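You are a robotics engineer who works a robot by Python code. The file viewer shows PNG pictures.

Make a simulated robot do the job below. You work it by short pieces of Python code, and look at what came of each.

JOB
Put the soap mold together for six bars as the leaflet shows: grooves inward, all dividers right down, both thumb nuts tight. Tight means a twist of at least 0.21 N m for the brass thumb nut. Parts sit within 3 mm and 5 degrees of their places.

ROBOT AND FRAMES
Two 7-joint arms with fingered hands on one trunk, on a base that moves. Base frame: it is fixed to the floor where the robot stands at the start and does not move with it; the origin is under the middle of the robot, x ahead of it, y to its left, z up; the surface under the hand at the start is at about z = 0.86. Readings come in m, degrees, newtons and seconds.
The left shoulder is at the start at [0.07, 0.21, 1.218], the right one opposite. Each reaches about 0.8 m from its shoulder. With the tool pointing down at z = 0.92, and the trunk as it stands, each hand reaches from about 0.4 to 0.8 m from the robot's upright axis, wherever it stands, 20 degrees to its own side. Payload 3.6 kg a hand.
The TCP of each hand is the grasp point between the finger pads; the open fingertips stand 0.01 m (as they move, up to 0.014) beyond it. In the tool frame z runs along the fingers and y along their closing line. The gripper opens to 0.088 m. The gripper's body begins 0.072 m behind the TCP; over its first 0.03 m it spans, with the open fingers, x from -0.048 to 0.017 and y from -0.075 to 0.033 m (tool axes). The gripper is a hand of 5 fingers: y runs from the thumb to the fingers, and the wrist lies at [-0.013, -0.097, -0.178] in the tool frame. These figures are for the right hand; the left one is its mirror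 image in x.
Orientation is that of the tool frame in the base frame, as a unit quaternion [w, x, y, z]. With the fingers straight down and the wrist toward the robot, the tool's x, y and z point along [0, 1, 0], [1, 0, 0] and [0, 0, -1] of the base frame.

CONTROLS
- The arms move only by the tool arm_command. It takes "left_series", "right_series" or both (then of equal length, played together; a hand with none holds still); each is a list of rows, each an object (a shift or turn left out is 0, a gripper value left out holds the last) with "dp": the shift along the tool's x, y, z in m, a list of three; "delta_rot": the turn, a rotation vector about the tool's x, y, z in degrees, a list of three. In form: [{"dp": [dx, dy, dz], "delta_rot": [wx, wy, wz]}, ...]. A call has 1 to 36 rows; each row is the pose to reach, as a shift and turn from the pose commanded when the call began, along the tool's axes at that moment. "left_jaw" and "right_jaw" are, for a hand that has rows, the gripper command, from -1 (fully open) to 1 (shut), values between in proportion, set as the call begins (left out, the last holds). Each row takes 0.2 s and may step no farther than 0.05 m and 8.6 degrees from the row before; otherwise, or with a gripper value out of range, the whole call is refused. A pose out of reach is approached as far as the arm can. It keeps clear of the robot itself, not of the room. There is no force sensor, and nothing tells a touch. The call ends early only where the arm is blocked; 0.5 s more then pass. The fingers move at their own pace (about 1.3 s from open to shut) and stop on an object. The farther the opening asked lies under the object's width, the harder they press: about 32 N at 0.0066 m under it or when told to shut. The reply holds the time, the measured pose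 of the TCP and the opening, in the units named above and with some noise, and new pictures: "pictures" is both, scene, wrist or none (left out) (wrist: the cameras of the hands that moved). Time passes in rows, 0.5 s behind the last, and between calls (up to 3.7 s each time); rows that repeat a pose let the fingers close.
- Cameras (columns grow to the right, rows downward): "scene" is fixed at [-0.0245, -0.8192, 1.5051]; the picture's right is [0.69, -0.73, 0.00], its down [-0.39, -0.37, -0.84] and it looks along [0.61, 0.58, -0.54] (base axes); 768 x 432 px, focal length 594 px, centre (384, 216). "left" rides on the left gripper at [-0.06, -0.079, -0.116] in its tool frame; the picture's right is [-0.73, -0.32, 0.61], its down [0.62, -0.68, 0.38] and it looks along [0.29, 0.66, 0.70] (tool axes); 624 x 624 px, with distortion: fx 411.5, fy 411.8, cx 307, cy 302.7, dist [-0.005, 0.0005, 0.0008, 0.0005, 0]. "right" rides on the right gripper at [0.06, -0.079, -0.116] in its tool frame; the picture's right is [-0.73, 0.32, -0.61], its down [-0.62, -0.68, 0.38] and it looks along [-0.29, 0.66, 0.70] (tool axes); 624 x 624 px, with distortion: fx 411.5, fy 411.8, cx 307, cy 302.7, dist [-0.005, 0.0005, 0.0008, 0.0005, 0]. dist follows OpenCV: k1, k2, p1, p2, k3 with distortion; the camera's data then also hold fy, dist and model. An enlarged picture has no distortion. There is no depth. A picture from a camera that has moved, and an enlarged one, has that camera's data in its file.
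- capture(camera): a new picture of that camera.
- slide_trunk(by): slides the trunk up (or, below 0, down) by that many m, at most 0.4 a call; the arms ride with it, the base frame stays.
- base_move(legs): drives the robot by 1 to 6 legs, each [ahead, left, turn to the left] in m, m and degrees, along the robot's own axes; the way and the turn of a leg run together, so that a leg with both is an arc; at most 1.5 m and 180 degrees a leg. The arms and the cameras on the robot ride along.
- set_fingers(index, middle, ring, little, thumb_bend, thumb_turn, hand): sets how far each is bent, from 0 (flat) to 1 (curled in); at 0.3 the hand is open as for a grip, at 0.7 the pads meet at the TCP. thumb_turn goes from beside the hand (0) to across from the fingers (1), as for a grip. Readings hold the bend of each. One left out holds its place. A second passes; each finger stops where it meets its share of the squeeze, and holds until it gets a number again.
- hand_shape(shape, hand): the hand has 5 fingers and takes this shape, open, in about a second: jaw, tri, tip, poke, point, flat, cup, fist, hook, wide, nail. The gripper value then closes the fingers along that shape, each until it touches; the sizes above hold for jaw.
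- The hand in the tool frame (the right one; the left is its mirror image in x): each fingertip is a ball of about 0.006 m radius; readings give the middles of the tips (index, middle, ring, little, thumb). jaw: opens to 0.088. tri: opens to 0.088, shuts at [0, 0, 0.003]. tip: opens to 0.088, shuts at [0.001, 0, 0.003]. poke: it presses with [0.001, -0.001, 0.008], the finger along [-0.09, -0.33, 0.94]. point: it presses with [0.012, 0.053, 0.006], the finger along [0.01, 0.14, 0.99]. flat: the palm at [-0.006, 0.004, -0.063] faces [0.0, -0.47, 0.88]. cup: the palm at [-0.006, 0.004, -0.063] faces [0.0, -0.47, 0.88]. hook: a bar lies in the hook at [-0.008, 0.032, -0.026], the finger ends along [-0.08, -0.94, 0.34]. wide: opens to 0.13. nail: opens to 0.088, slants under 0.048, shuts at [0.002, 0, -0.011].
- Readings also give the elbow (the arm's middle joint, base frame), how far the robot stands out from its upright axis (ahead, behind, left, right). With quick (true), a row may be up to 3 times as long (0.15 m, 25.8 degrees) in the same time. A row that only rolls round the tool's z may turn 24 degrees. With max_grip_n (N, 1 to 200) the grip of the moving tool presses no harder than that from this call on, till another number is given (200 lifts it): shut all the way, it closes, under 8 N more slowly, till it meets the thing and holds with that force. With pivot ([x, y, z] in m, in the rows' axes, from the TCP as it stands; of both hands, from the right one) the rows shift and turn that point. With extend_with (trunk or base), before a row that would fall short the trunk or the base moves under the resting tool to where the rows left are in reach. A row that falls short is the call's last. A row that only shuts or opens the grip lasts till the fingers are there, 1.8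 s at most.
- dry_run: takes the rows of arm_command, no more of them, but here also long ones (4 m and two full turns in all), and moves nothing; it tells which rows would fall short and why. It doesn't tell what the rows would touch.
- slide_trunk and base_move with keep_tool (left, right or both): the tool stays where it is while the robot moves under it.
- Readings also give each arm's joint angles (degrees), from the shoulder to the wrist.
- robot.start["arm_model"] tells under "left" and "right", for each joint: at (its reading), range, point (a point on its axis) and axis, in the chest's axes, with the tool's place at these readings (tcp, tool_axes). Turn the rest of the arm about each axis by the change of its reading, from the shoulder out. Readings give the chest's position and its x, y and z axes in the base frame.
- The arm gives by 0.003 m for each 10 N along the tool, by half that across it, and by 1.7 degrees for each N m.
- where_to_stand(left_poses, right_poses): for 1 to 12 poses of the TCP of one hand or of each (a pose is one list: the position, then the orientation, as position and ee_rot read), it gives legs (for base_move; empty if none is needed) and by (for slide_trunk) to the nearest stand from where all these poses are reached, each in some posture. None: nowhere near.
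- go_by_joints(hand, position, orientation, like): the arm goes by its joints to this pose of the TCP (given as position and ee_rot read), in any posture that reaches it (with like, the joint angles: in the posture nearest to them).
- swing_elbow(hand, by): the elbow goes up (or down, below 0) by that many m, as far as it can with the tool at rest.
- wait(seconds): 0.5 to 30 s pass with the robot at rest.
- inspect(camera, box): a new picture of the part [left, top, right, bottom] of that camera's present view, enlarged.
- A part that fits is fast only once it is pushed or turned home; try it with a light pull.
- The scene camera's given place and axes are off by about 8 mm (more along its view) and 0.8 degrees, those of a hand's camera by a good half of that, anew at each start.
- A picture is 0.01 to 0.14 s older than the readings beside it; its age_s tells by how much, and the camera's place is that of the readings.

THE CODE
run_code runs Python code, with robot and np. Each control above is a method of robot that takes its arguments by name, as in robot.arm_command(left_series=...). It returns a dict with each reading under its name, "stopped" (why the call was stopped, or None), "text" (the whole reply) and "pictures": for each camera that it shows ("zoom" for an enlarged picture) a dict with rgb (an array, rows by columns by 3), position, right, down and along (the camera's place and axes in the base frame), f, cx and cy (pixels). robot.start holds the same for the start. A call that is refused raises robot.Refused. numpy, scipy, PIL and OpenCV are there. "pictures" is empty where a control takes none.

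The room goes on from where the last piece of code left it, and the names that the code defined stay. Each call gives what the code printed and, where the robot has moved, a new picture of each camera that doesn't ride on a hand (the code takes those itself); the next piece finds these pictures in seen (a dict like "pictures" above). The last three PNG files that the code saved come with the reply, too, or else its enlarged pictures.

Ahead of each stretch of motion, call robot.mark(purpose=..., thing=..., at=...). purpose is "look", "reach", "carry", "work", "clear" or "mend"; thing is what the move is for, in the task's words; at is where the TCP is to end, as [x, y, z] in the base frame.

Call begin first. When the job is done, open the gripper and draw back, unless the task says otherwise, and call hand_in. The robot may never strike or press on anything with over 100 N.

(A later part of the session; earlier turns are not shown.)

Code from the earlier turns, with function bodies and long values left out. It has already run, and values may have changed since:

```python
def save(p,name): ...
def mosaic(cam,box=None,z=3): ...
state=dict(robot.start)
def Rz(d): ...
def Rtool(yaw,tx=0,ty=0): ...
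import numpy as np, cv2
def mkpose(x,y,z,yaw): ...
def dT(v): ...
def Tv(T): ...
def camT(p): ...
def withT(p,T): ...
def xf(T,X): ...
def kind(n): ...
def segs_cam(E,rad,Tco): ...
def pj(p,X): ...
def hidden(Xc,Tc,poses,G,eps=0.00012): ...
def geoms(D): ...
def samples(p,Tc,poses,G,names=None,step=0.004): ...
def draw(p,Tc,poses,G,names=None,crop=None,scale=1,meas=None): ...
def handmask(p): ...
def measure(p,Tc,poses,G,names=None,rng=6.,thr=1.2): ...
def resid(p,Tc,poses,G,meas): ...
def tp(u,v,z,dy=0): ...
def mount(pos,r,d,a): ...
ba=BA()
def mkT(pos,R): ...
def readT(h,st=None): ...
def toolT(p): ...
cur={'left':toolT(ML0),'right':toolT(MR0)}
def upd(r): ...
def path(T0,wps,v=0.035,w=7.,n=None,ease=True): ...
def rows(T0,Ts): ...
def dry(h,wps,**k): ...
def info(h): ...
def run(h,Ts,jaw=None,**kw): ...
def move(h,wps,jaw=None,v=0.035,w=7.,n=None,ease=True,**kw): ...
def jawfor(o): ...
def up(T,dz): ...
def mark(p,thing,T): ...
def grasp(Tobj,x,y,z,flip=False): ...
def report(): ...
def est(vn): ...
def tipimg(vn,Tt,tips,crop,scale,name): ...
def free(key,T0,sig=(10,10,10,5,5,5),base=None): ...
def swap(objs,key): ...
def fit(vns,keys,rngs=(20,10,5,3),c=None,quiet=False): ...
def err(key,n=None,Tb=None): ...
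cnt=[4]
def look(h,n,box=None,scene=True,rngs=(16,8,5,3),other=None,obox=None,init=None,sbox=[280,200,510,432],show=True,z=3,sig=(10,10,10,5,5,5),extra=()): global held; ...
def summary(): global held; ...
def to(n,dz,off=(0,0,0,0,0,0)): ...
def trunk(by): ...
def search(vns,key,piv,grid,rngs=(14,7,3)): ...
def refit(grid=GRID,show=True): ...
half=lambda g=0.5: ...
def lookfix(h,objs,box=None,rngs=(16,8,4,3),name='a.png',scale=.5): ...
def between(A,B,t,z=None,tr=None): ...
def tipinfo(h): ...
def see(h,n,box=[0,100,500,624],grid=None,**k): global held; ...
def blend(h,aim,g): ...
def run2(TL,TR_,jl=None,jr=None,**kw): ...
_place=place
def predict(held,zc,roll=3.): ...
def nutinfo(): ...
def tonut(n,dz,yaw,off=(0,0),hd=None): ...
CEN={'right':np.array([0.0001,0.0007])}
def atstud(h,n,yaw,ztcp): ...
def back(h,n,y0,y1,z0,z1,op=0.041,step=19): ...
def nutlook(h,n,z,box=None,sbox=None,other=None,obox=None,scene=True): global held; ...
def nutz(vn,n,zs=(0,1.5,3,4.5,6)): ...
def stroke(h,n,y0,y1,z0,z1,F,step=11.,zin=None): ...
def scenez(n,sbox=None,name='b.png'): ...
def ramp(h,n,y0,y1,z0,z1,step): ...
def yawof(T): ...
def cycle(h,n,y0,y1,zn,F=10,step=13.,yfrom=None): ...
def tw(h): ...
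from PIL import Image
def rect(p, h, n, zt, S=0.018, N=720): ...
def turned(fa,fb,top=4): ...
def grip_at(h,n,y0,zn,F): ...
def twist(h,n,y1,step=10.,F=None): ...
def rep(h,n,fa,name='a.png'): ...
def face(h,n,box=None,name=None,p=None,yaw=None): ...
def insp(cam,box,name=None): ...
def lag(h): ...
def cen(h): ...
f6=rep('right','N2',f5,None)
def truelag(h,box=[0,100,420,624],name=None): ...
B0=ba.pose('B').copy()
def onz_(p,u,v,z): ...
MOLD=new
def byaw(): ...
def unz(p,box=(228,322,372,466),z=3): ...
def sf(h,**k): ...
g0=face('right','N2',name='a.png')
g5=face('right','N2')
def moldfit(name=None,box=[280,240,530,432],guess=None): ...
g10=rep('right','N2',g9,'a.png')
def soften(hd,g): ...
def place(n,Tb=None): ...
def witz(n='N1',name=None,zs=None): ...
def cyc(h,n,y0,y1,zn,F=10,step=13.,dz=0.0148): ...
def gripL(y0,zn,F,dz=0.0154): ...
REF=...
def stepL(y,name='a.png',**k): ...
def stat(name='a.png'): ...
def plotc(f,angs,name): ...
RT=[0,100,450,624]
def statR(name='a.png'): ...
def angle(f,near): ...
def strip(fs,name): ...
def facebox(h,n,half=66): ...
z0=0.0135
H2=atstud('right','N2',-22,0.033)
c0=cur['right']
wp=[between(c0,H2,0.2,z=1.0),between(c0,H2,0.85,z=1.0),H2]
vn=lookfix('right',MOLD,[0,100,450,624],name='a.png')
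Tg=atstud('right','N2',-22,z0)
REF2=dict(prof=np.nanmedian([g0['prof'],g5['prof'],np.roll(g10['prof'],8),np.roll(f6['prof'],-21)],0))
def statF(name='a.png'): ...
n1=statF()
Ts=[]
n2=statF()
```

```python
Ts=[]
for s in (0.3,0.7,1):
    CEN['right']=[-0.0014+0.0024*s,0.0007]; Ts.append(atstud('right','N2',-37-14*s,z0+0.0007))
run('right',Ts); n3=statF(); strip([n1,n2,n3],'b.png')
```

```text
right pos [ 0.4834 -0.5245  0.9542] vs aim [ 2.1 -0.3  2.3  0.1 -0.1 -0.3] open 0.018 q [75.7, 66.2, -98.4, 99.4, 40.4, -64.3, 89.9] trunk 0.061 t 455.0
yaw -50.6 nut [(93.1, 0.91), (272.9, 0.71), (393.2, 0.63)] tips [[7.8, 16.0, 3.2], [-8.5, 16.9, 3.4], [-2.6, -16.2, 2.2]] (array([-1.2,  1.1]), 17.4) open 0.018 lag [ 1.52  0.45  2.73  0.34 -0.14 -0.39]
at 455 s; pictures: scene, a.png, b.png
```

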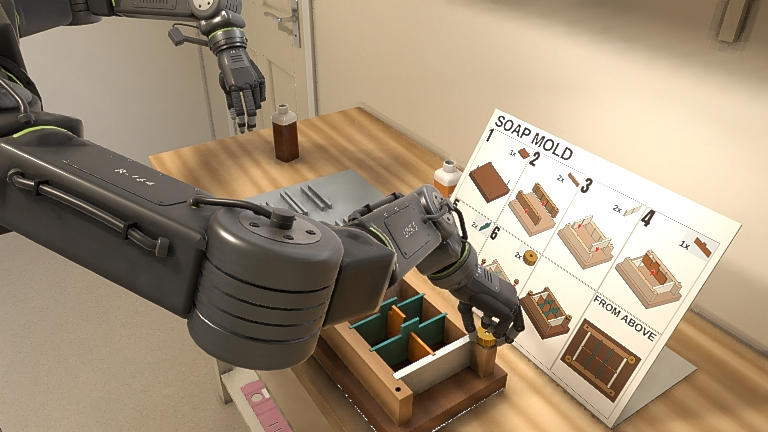

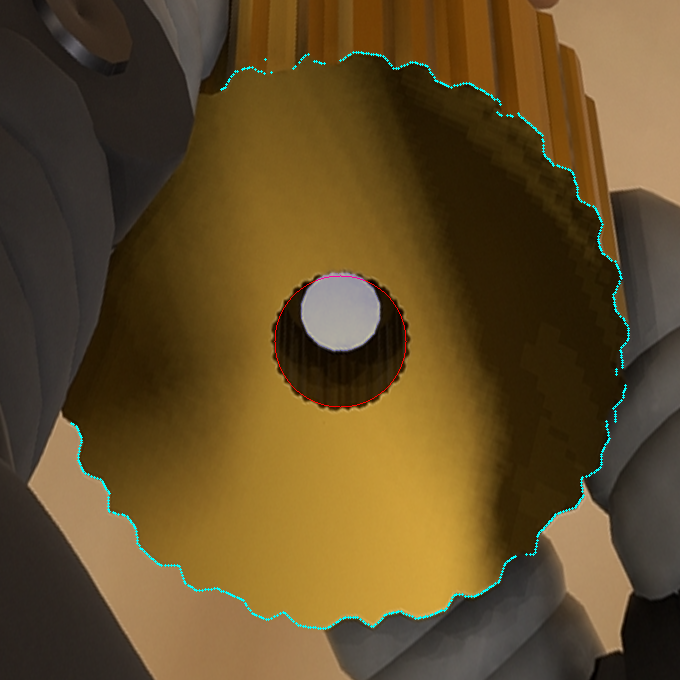

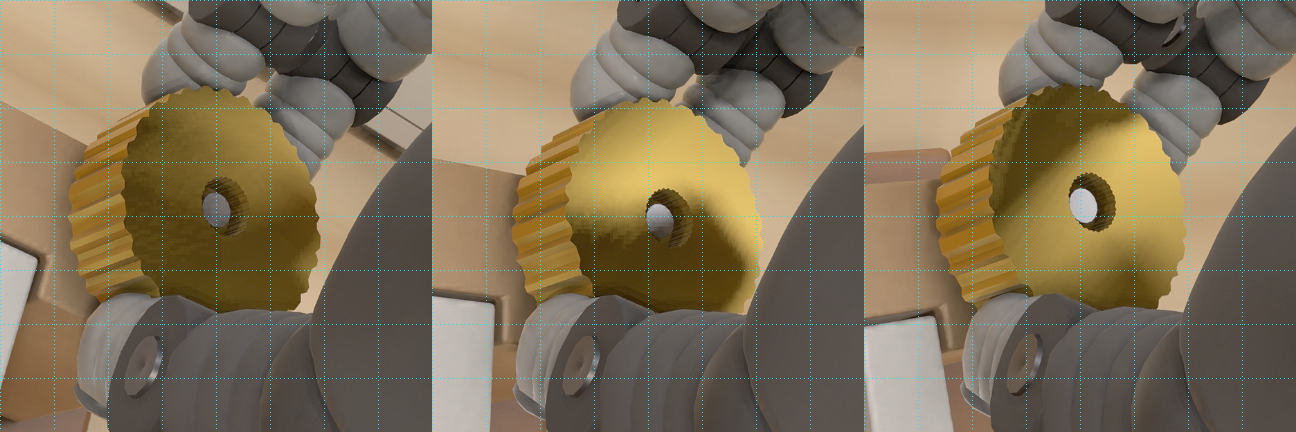

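```python
PF=mkT([0.36,-0.53,1.10],Rtool(20)); mark('clear','far-right thumb nut',PF)
run('right',[cur['right']]*2,jaw=jawfor(0.05)); n4=statF()
```

```text
right pos [ 0.4808 -0.5263  0.9535] vs aim [-1.1 -0.6  3.   0.3 -0.2  0.1] open 0.0486 q [75.6, 66.1, -98.3, 99.2, 40.5, -64.7, 90.1] trunk 0.062 t 457.1
yaw -51.2 nut [(92.8, 0.85), (128.7, 0.57), (272.6, 0.56)] tips [[8.3, 30.7, 3.9], [-7.5, 30.3, 3.6], [-0.2, -30.8, 2.2]] (array([1.2, 0.3]), 31.2) open 0.0486 lag [-0.65  0.21  2.89  0.42 -0.23  0.15]
at 457 s; pictures: scene, a.png
```

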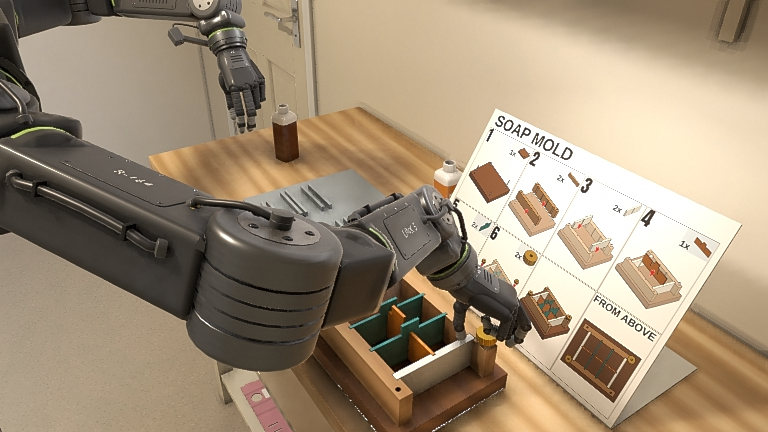

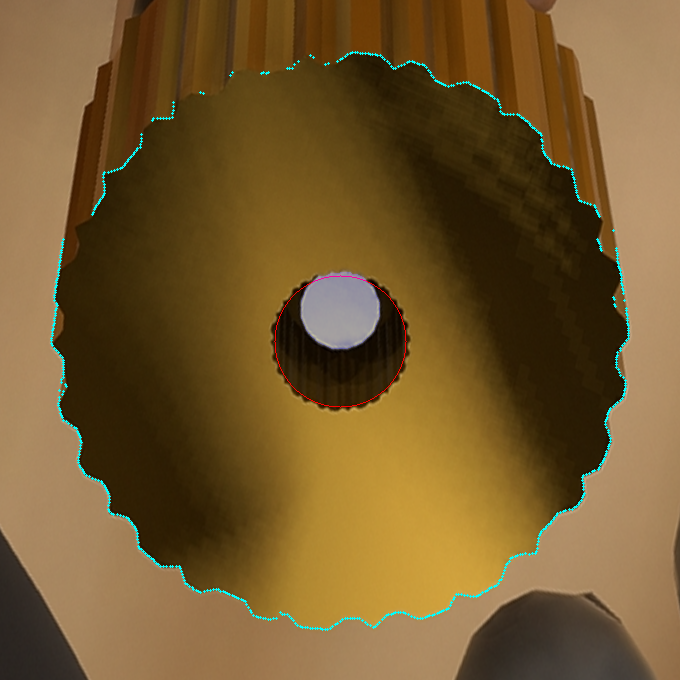

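```python
PF=mkT([0.345,-0.59,1.07],Rtool(50)); mark('clear','soap mold',PF)
R1=up(cur['right'],0.04)
Ts=path(cur['right'],[R1,between(R1,PF,0.4,z=1.045,tr=0.35),PF],v=0.03,w=7.5)
print(robot.dry_run(right_series=rows(cur['right'],Ts))['text'].split('\n')[0][:200])
run('right',Ts,jaw=-1)
cnt[0]+=1; i=cnt[0]; vR,vL,vS='R%d'%i,'L%d'%i,'S%d'%i
ba.add(vR,mosaic('right',[0,0,500,470],4),MOLD); ba.add(vL,mosaic('left',[150,0,450,300],4),MOLD); ba.add(vS,mosaic('scene',[290,270,520,432],4),MOLD)
fit([vR],['n:'+vR],(16,8,4)); fit([vL],['n:'+vL],(24,14,8,4))
fit([vR,vL,vS],['n:'+vR,'n:'+vL,'f:B@m'],(6,4,3)); print(Tv(np.linalg.inv(B0)@ba.pose('B@m')).round(2))
ba.show(vR,'a.png',scale=0.55); ba.show(vL,'b.png',scale=0.7); ba.show(vS,'c.png')
```

```text
every row is in reach
right pos [ 0.3459 -0.5901  1.0696] vs aim [-0.8  0.5  0.4  0.1 -0.   0.2] open 0.087 q [81.8, 90.3, -87.5, 83.8, 126.5, -72.5, -76.0] trunk 0.062 t 461.7
{'R171': (1064, 0.72, 0.66)}
{'L171': (774, 0.7, 0.68)}
{'R171': (1033, 0.54, 0.73), 'L171': (762, 0.6, 0.69), 'S171': (447, 0.4, 0.72)}
[ 4.09 -9.61 -0.   -0.    0.01  5.62]
at 462 s; pictures: scene, a.png, b.png, c.png
```

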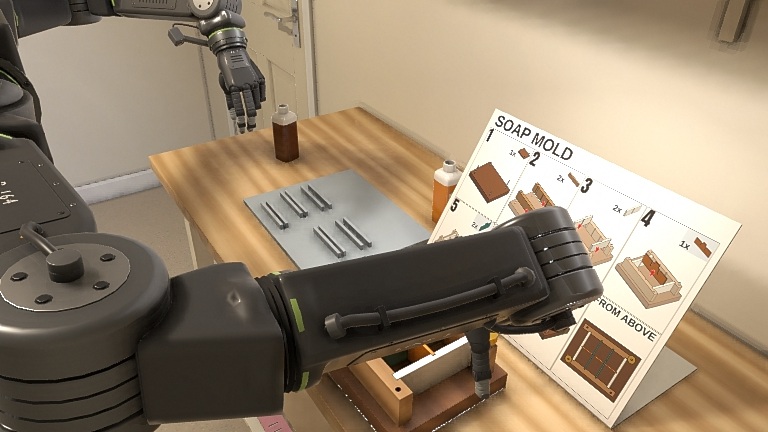

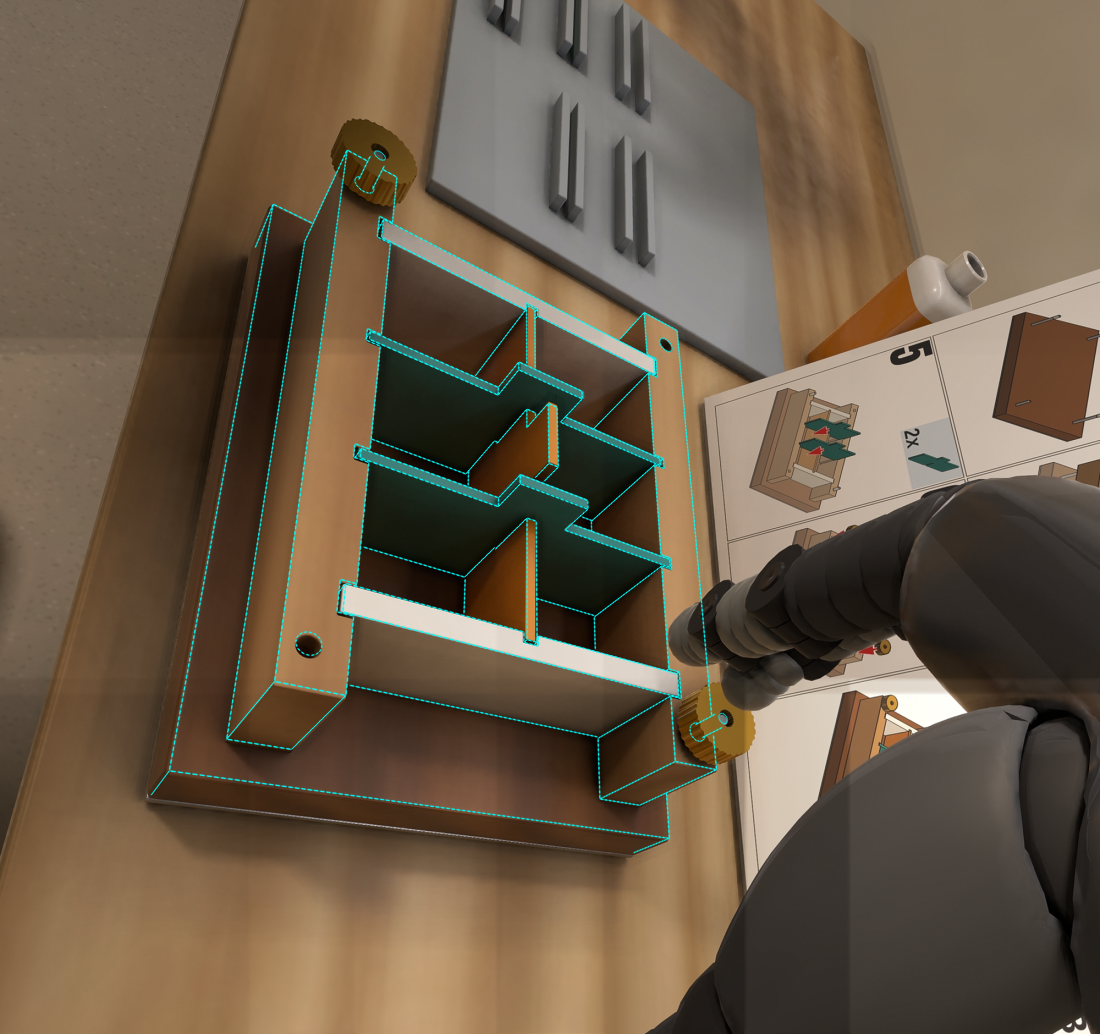

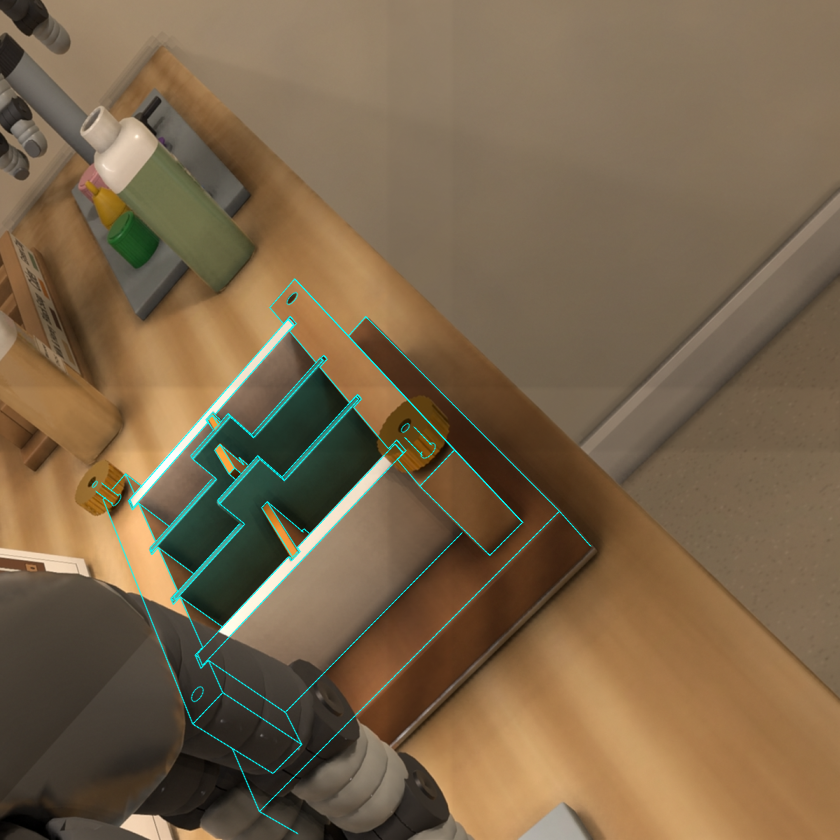

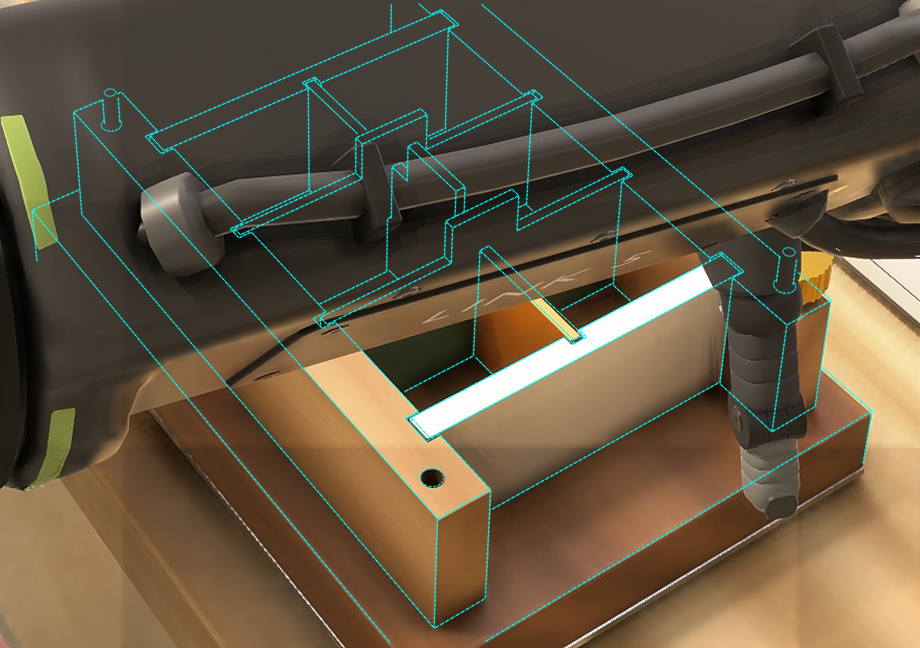

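```python
keys=[k for k in MOLD if k!='B@m']
for k in keys: free(k,np.linalg.inv(ba.pose('B@m'))@ba.pose(k),(3,3,3,3,3,3),base='B@m')
fit([vR,vL,vS],['n:'+vR,'n:'+vL,'f:B@m']+['f:'+k for k in keys],(8,5,3))
Bm=ba.pose('B@m'); D=ba.D()
nom={'W2':_place('W2',Bm),'W1':_place('W1',Bm),'P1':Bm@mkpose(0,D['gw']*1e-3,0,0),'P2':Bm@mkpose(0,-D['gw']*1e-3,0,0),'G1':Bm@mkpose(0,D['gn']*1e-3,0,0),'G2':Bm@mkpose(0,-D['gn']*1e-3,0,0),'O':Bm}
for k in keys:
    n=k.split('@')[0]; E=np.linalg.inv(nom[n])@ba.pose(k); yaw=np.degrees(np.arctan2(E[1,0],E[0,0]))
    print(n,'mm',(E[:3,3]*1e3).round(2),'tilt',round(float(np.degrees(np.arccos(min(1,E[2,2])))),2),'yaw',round(float((yaw+45)%90-45),2))
print('nut heights',[nutz(vR,n,zs=(-1,0,1,2)) for n in ('N1','N2')])
f=face('right','N1',box=facebox('right','N1',52),name='c.png'); print('N1 angle',[(round(a+byaw()+14.23,1),c) for a,c in turned(REF,f,3)],f['n'])
s0=robot.start['pictures']['scene']['rgb']; s1=robot.capture(camera='scene')['pictures']['scene']['rgb']
Image.fromarray(np.vstack([s0,s1])).resize((1152,1296)).save('a.png'); save(ba.views[vR]['p'],'b.png')
```

```text
{'R171': (1058, 0.19, 0.96), 'L171': (766, 0.28, 0.92), 'S171': (437, 0.19, 0.92)}
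W2 mm [-0.11 -0.47  0.36] tilt 0.16 yaw -0.11
W1 mm [-0.19  0.3   0.64] tilt 0.22 yaw -0.03
P2 mm [-0.13  0.34  0.36] tilt 0.3 yaw -0.03
P1 mm [ 0.4  -0.93  0.49] tilt 0.64 yaw 0.04
O mm [0.27 0.68 0.13] tilt 0.14 yaw -0.09
G1 mm [0.24 0.4  0.21] tilt 0.31 yaw -0.11
G2 mm [0.23 0.39 0.18] tilt 0.31 yaw -0.05
nut heights [np.float64(-0.31), np.float64(0.14)]
N1 angle [(176.9, 0.81), (212.8, 0.52), (140.7, 0.5)] 649
at 462 s; pictures: c.png, a.png, b.png
```

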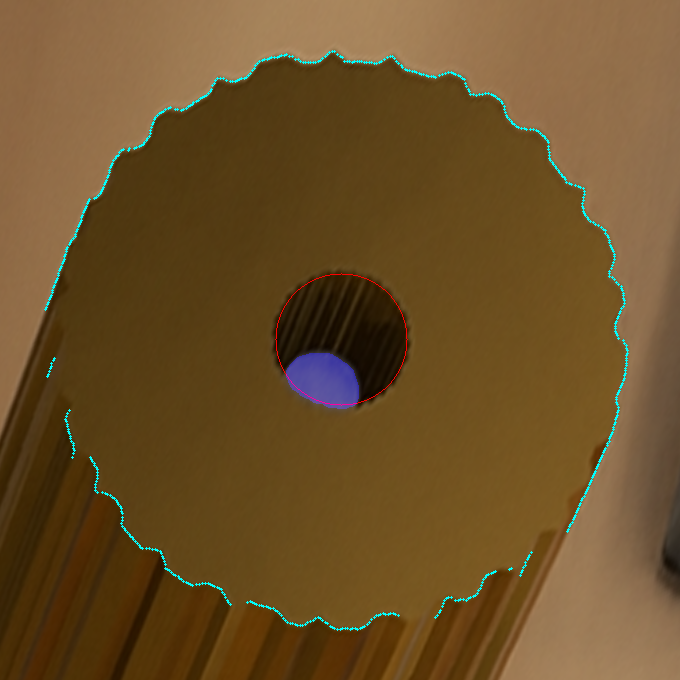

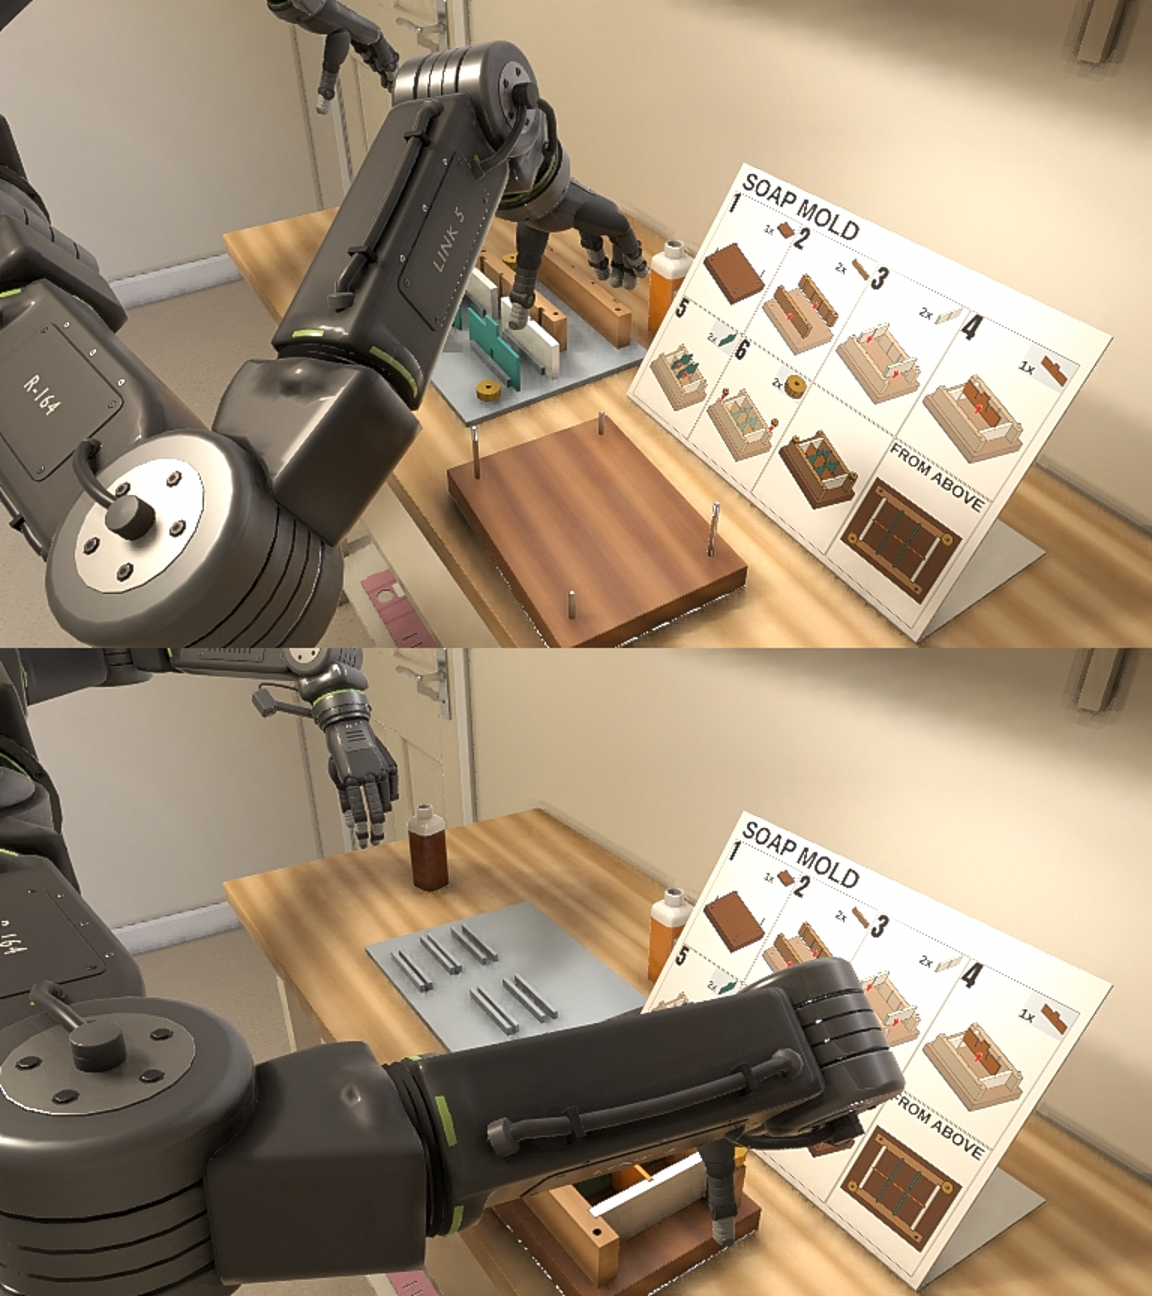

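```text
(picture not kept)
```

Request:
hand_in()

```text
Handed in.
```

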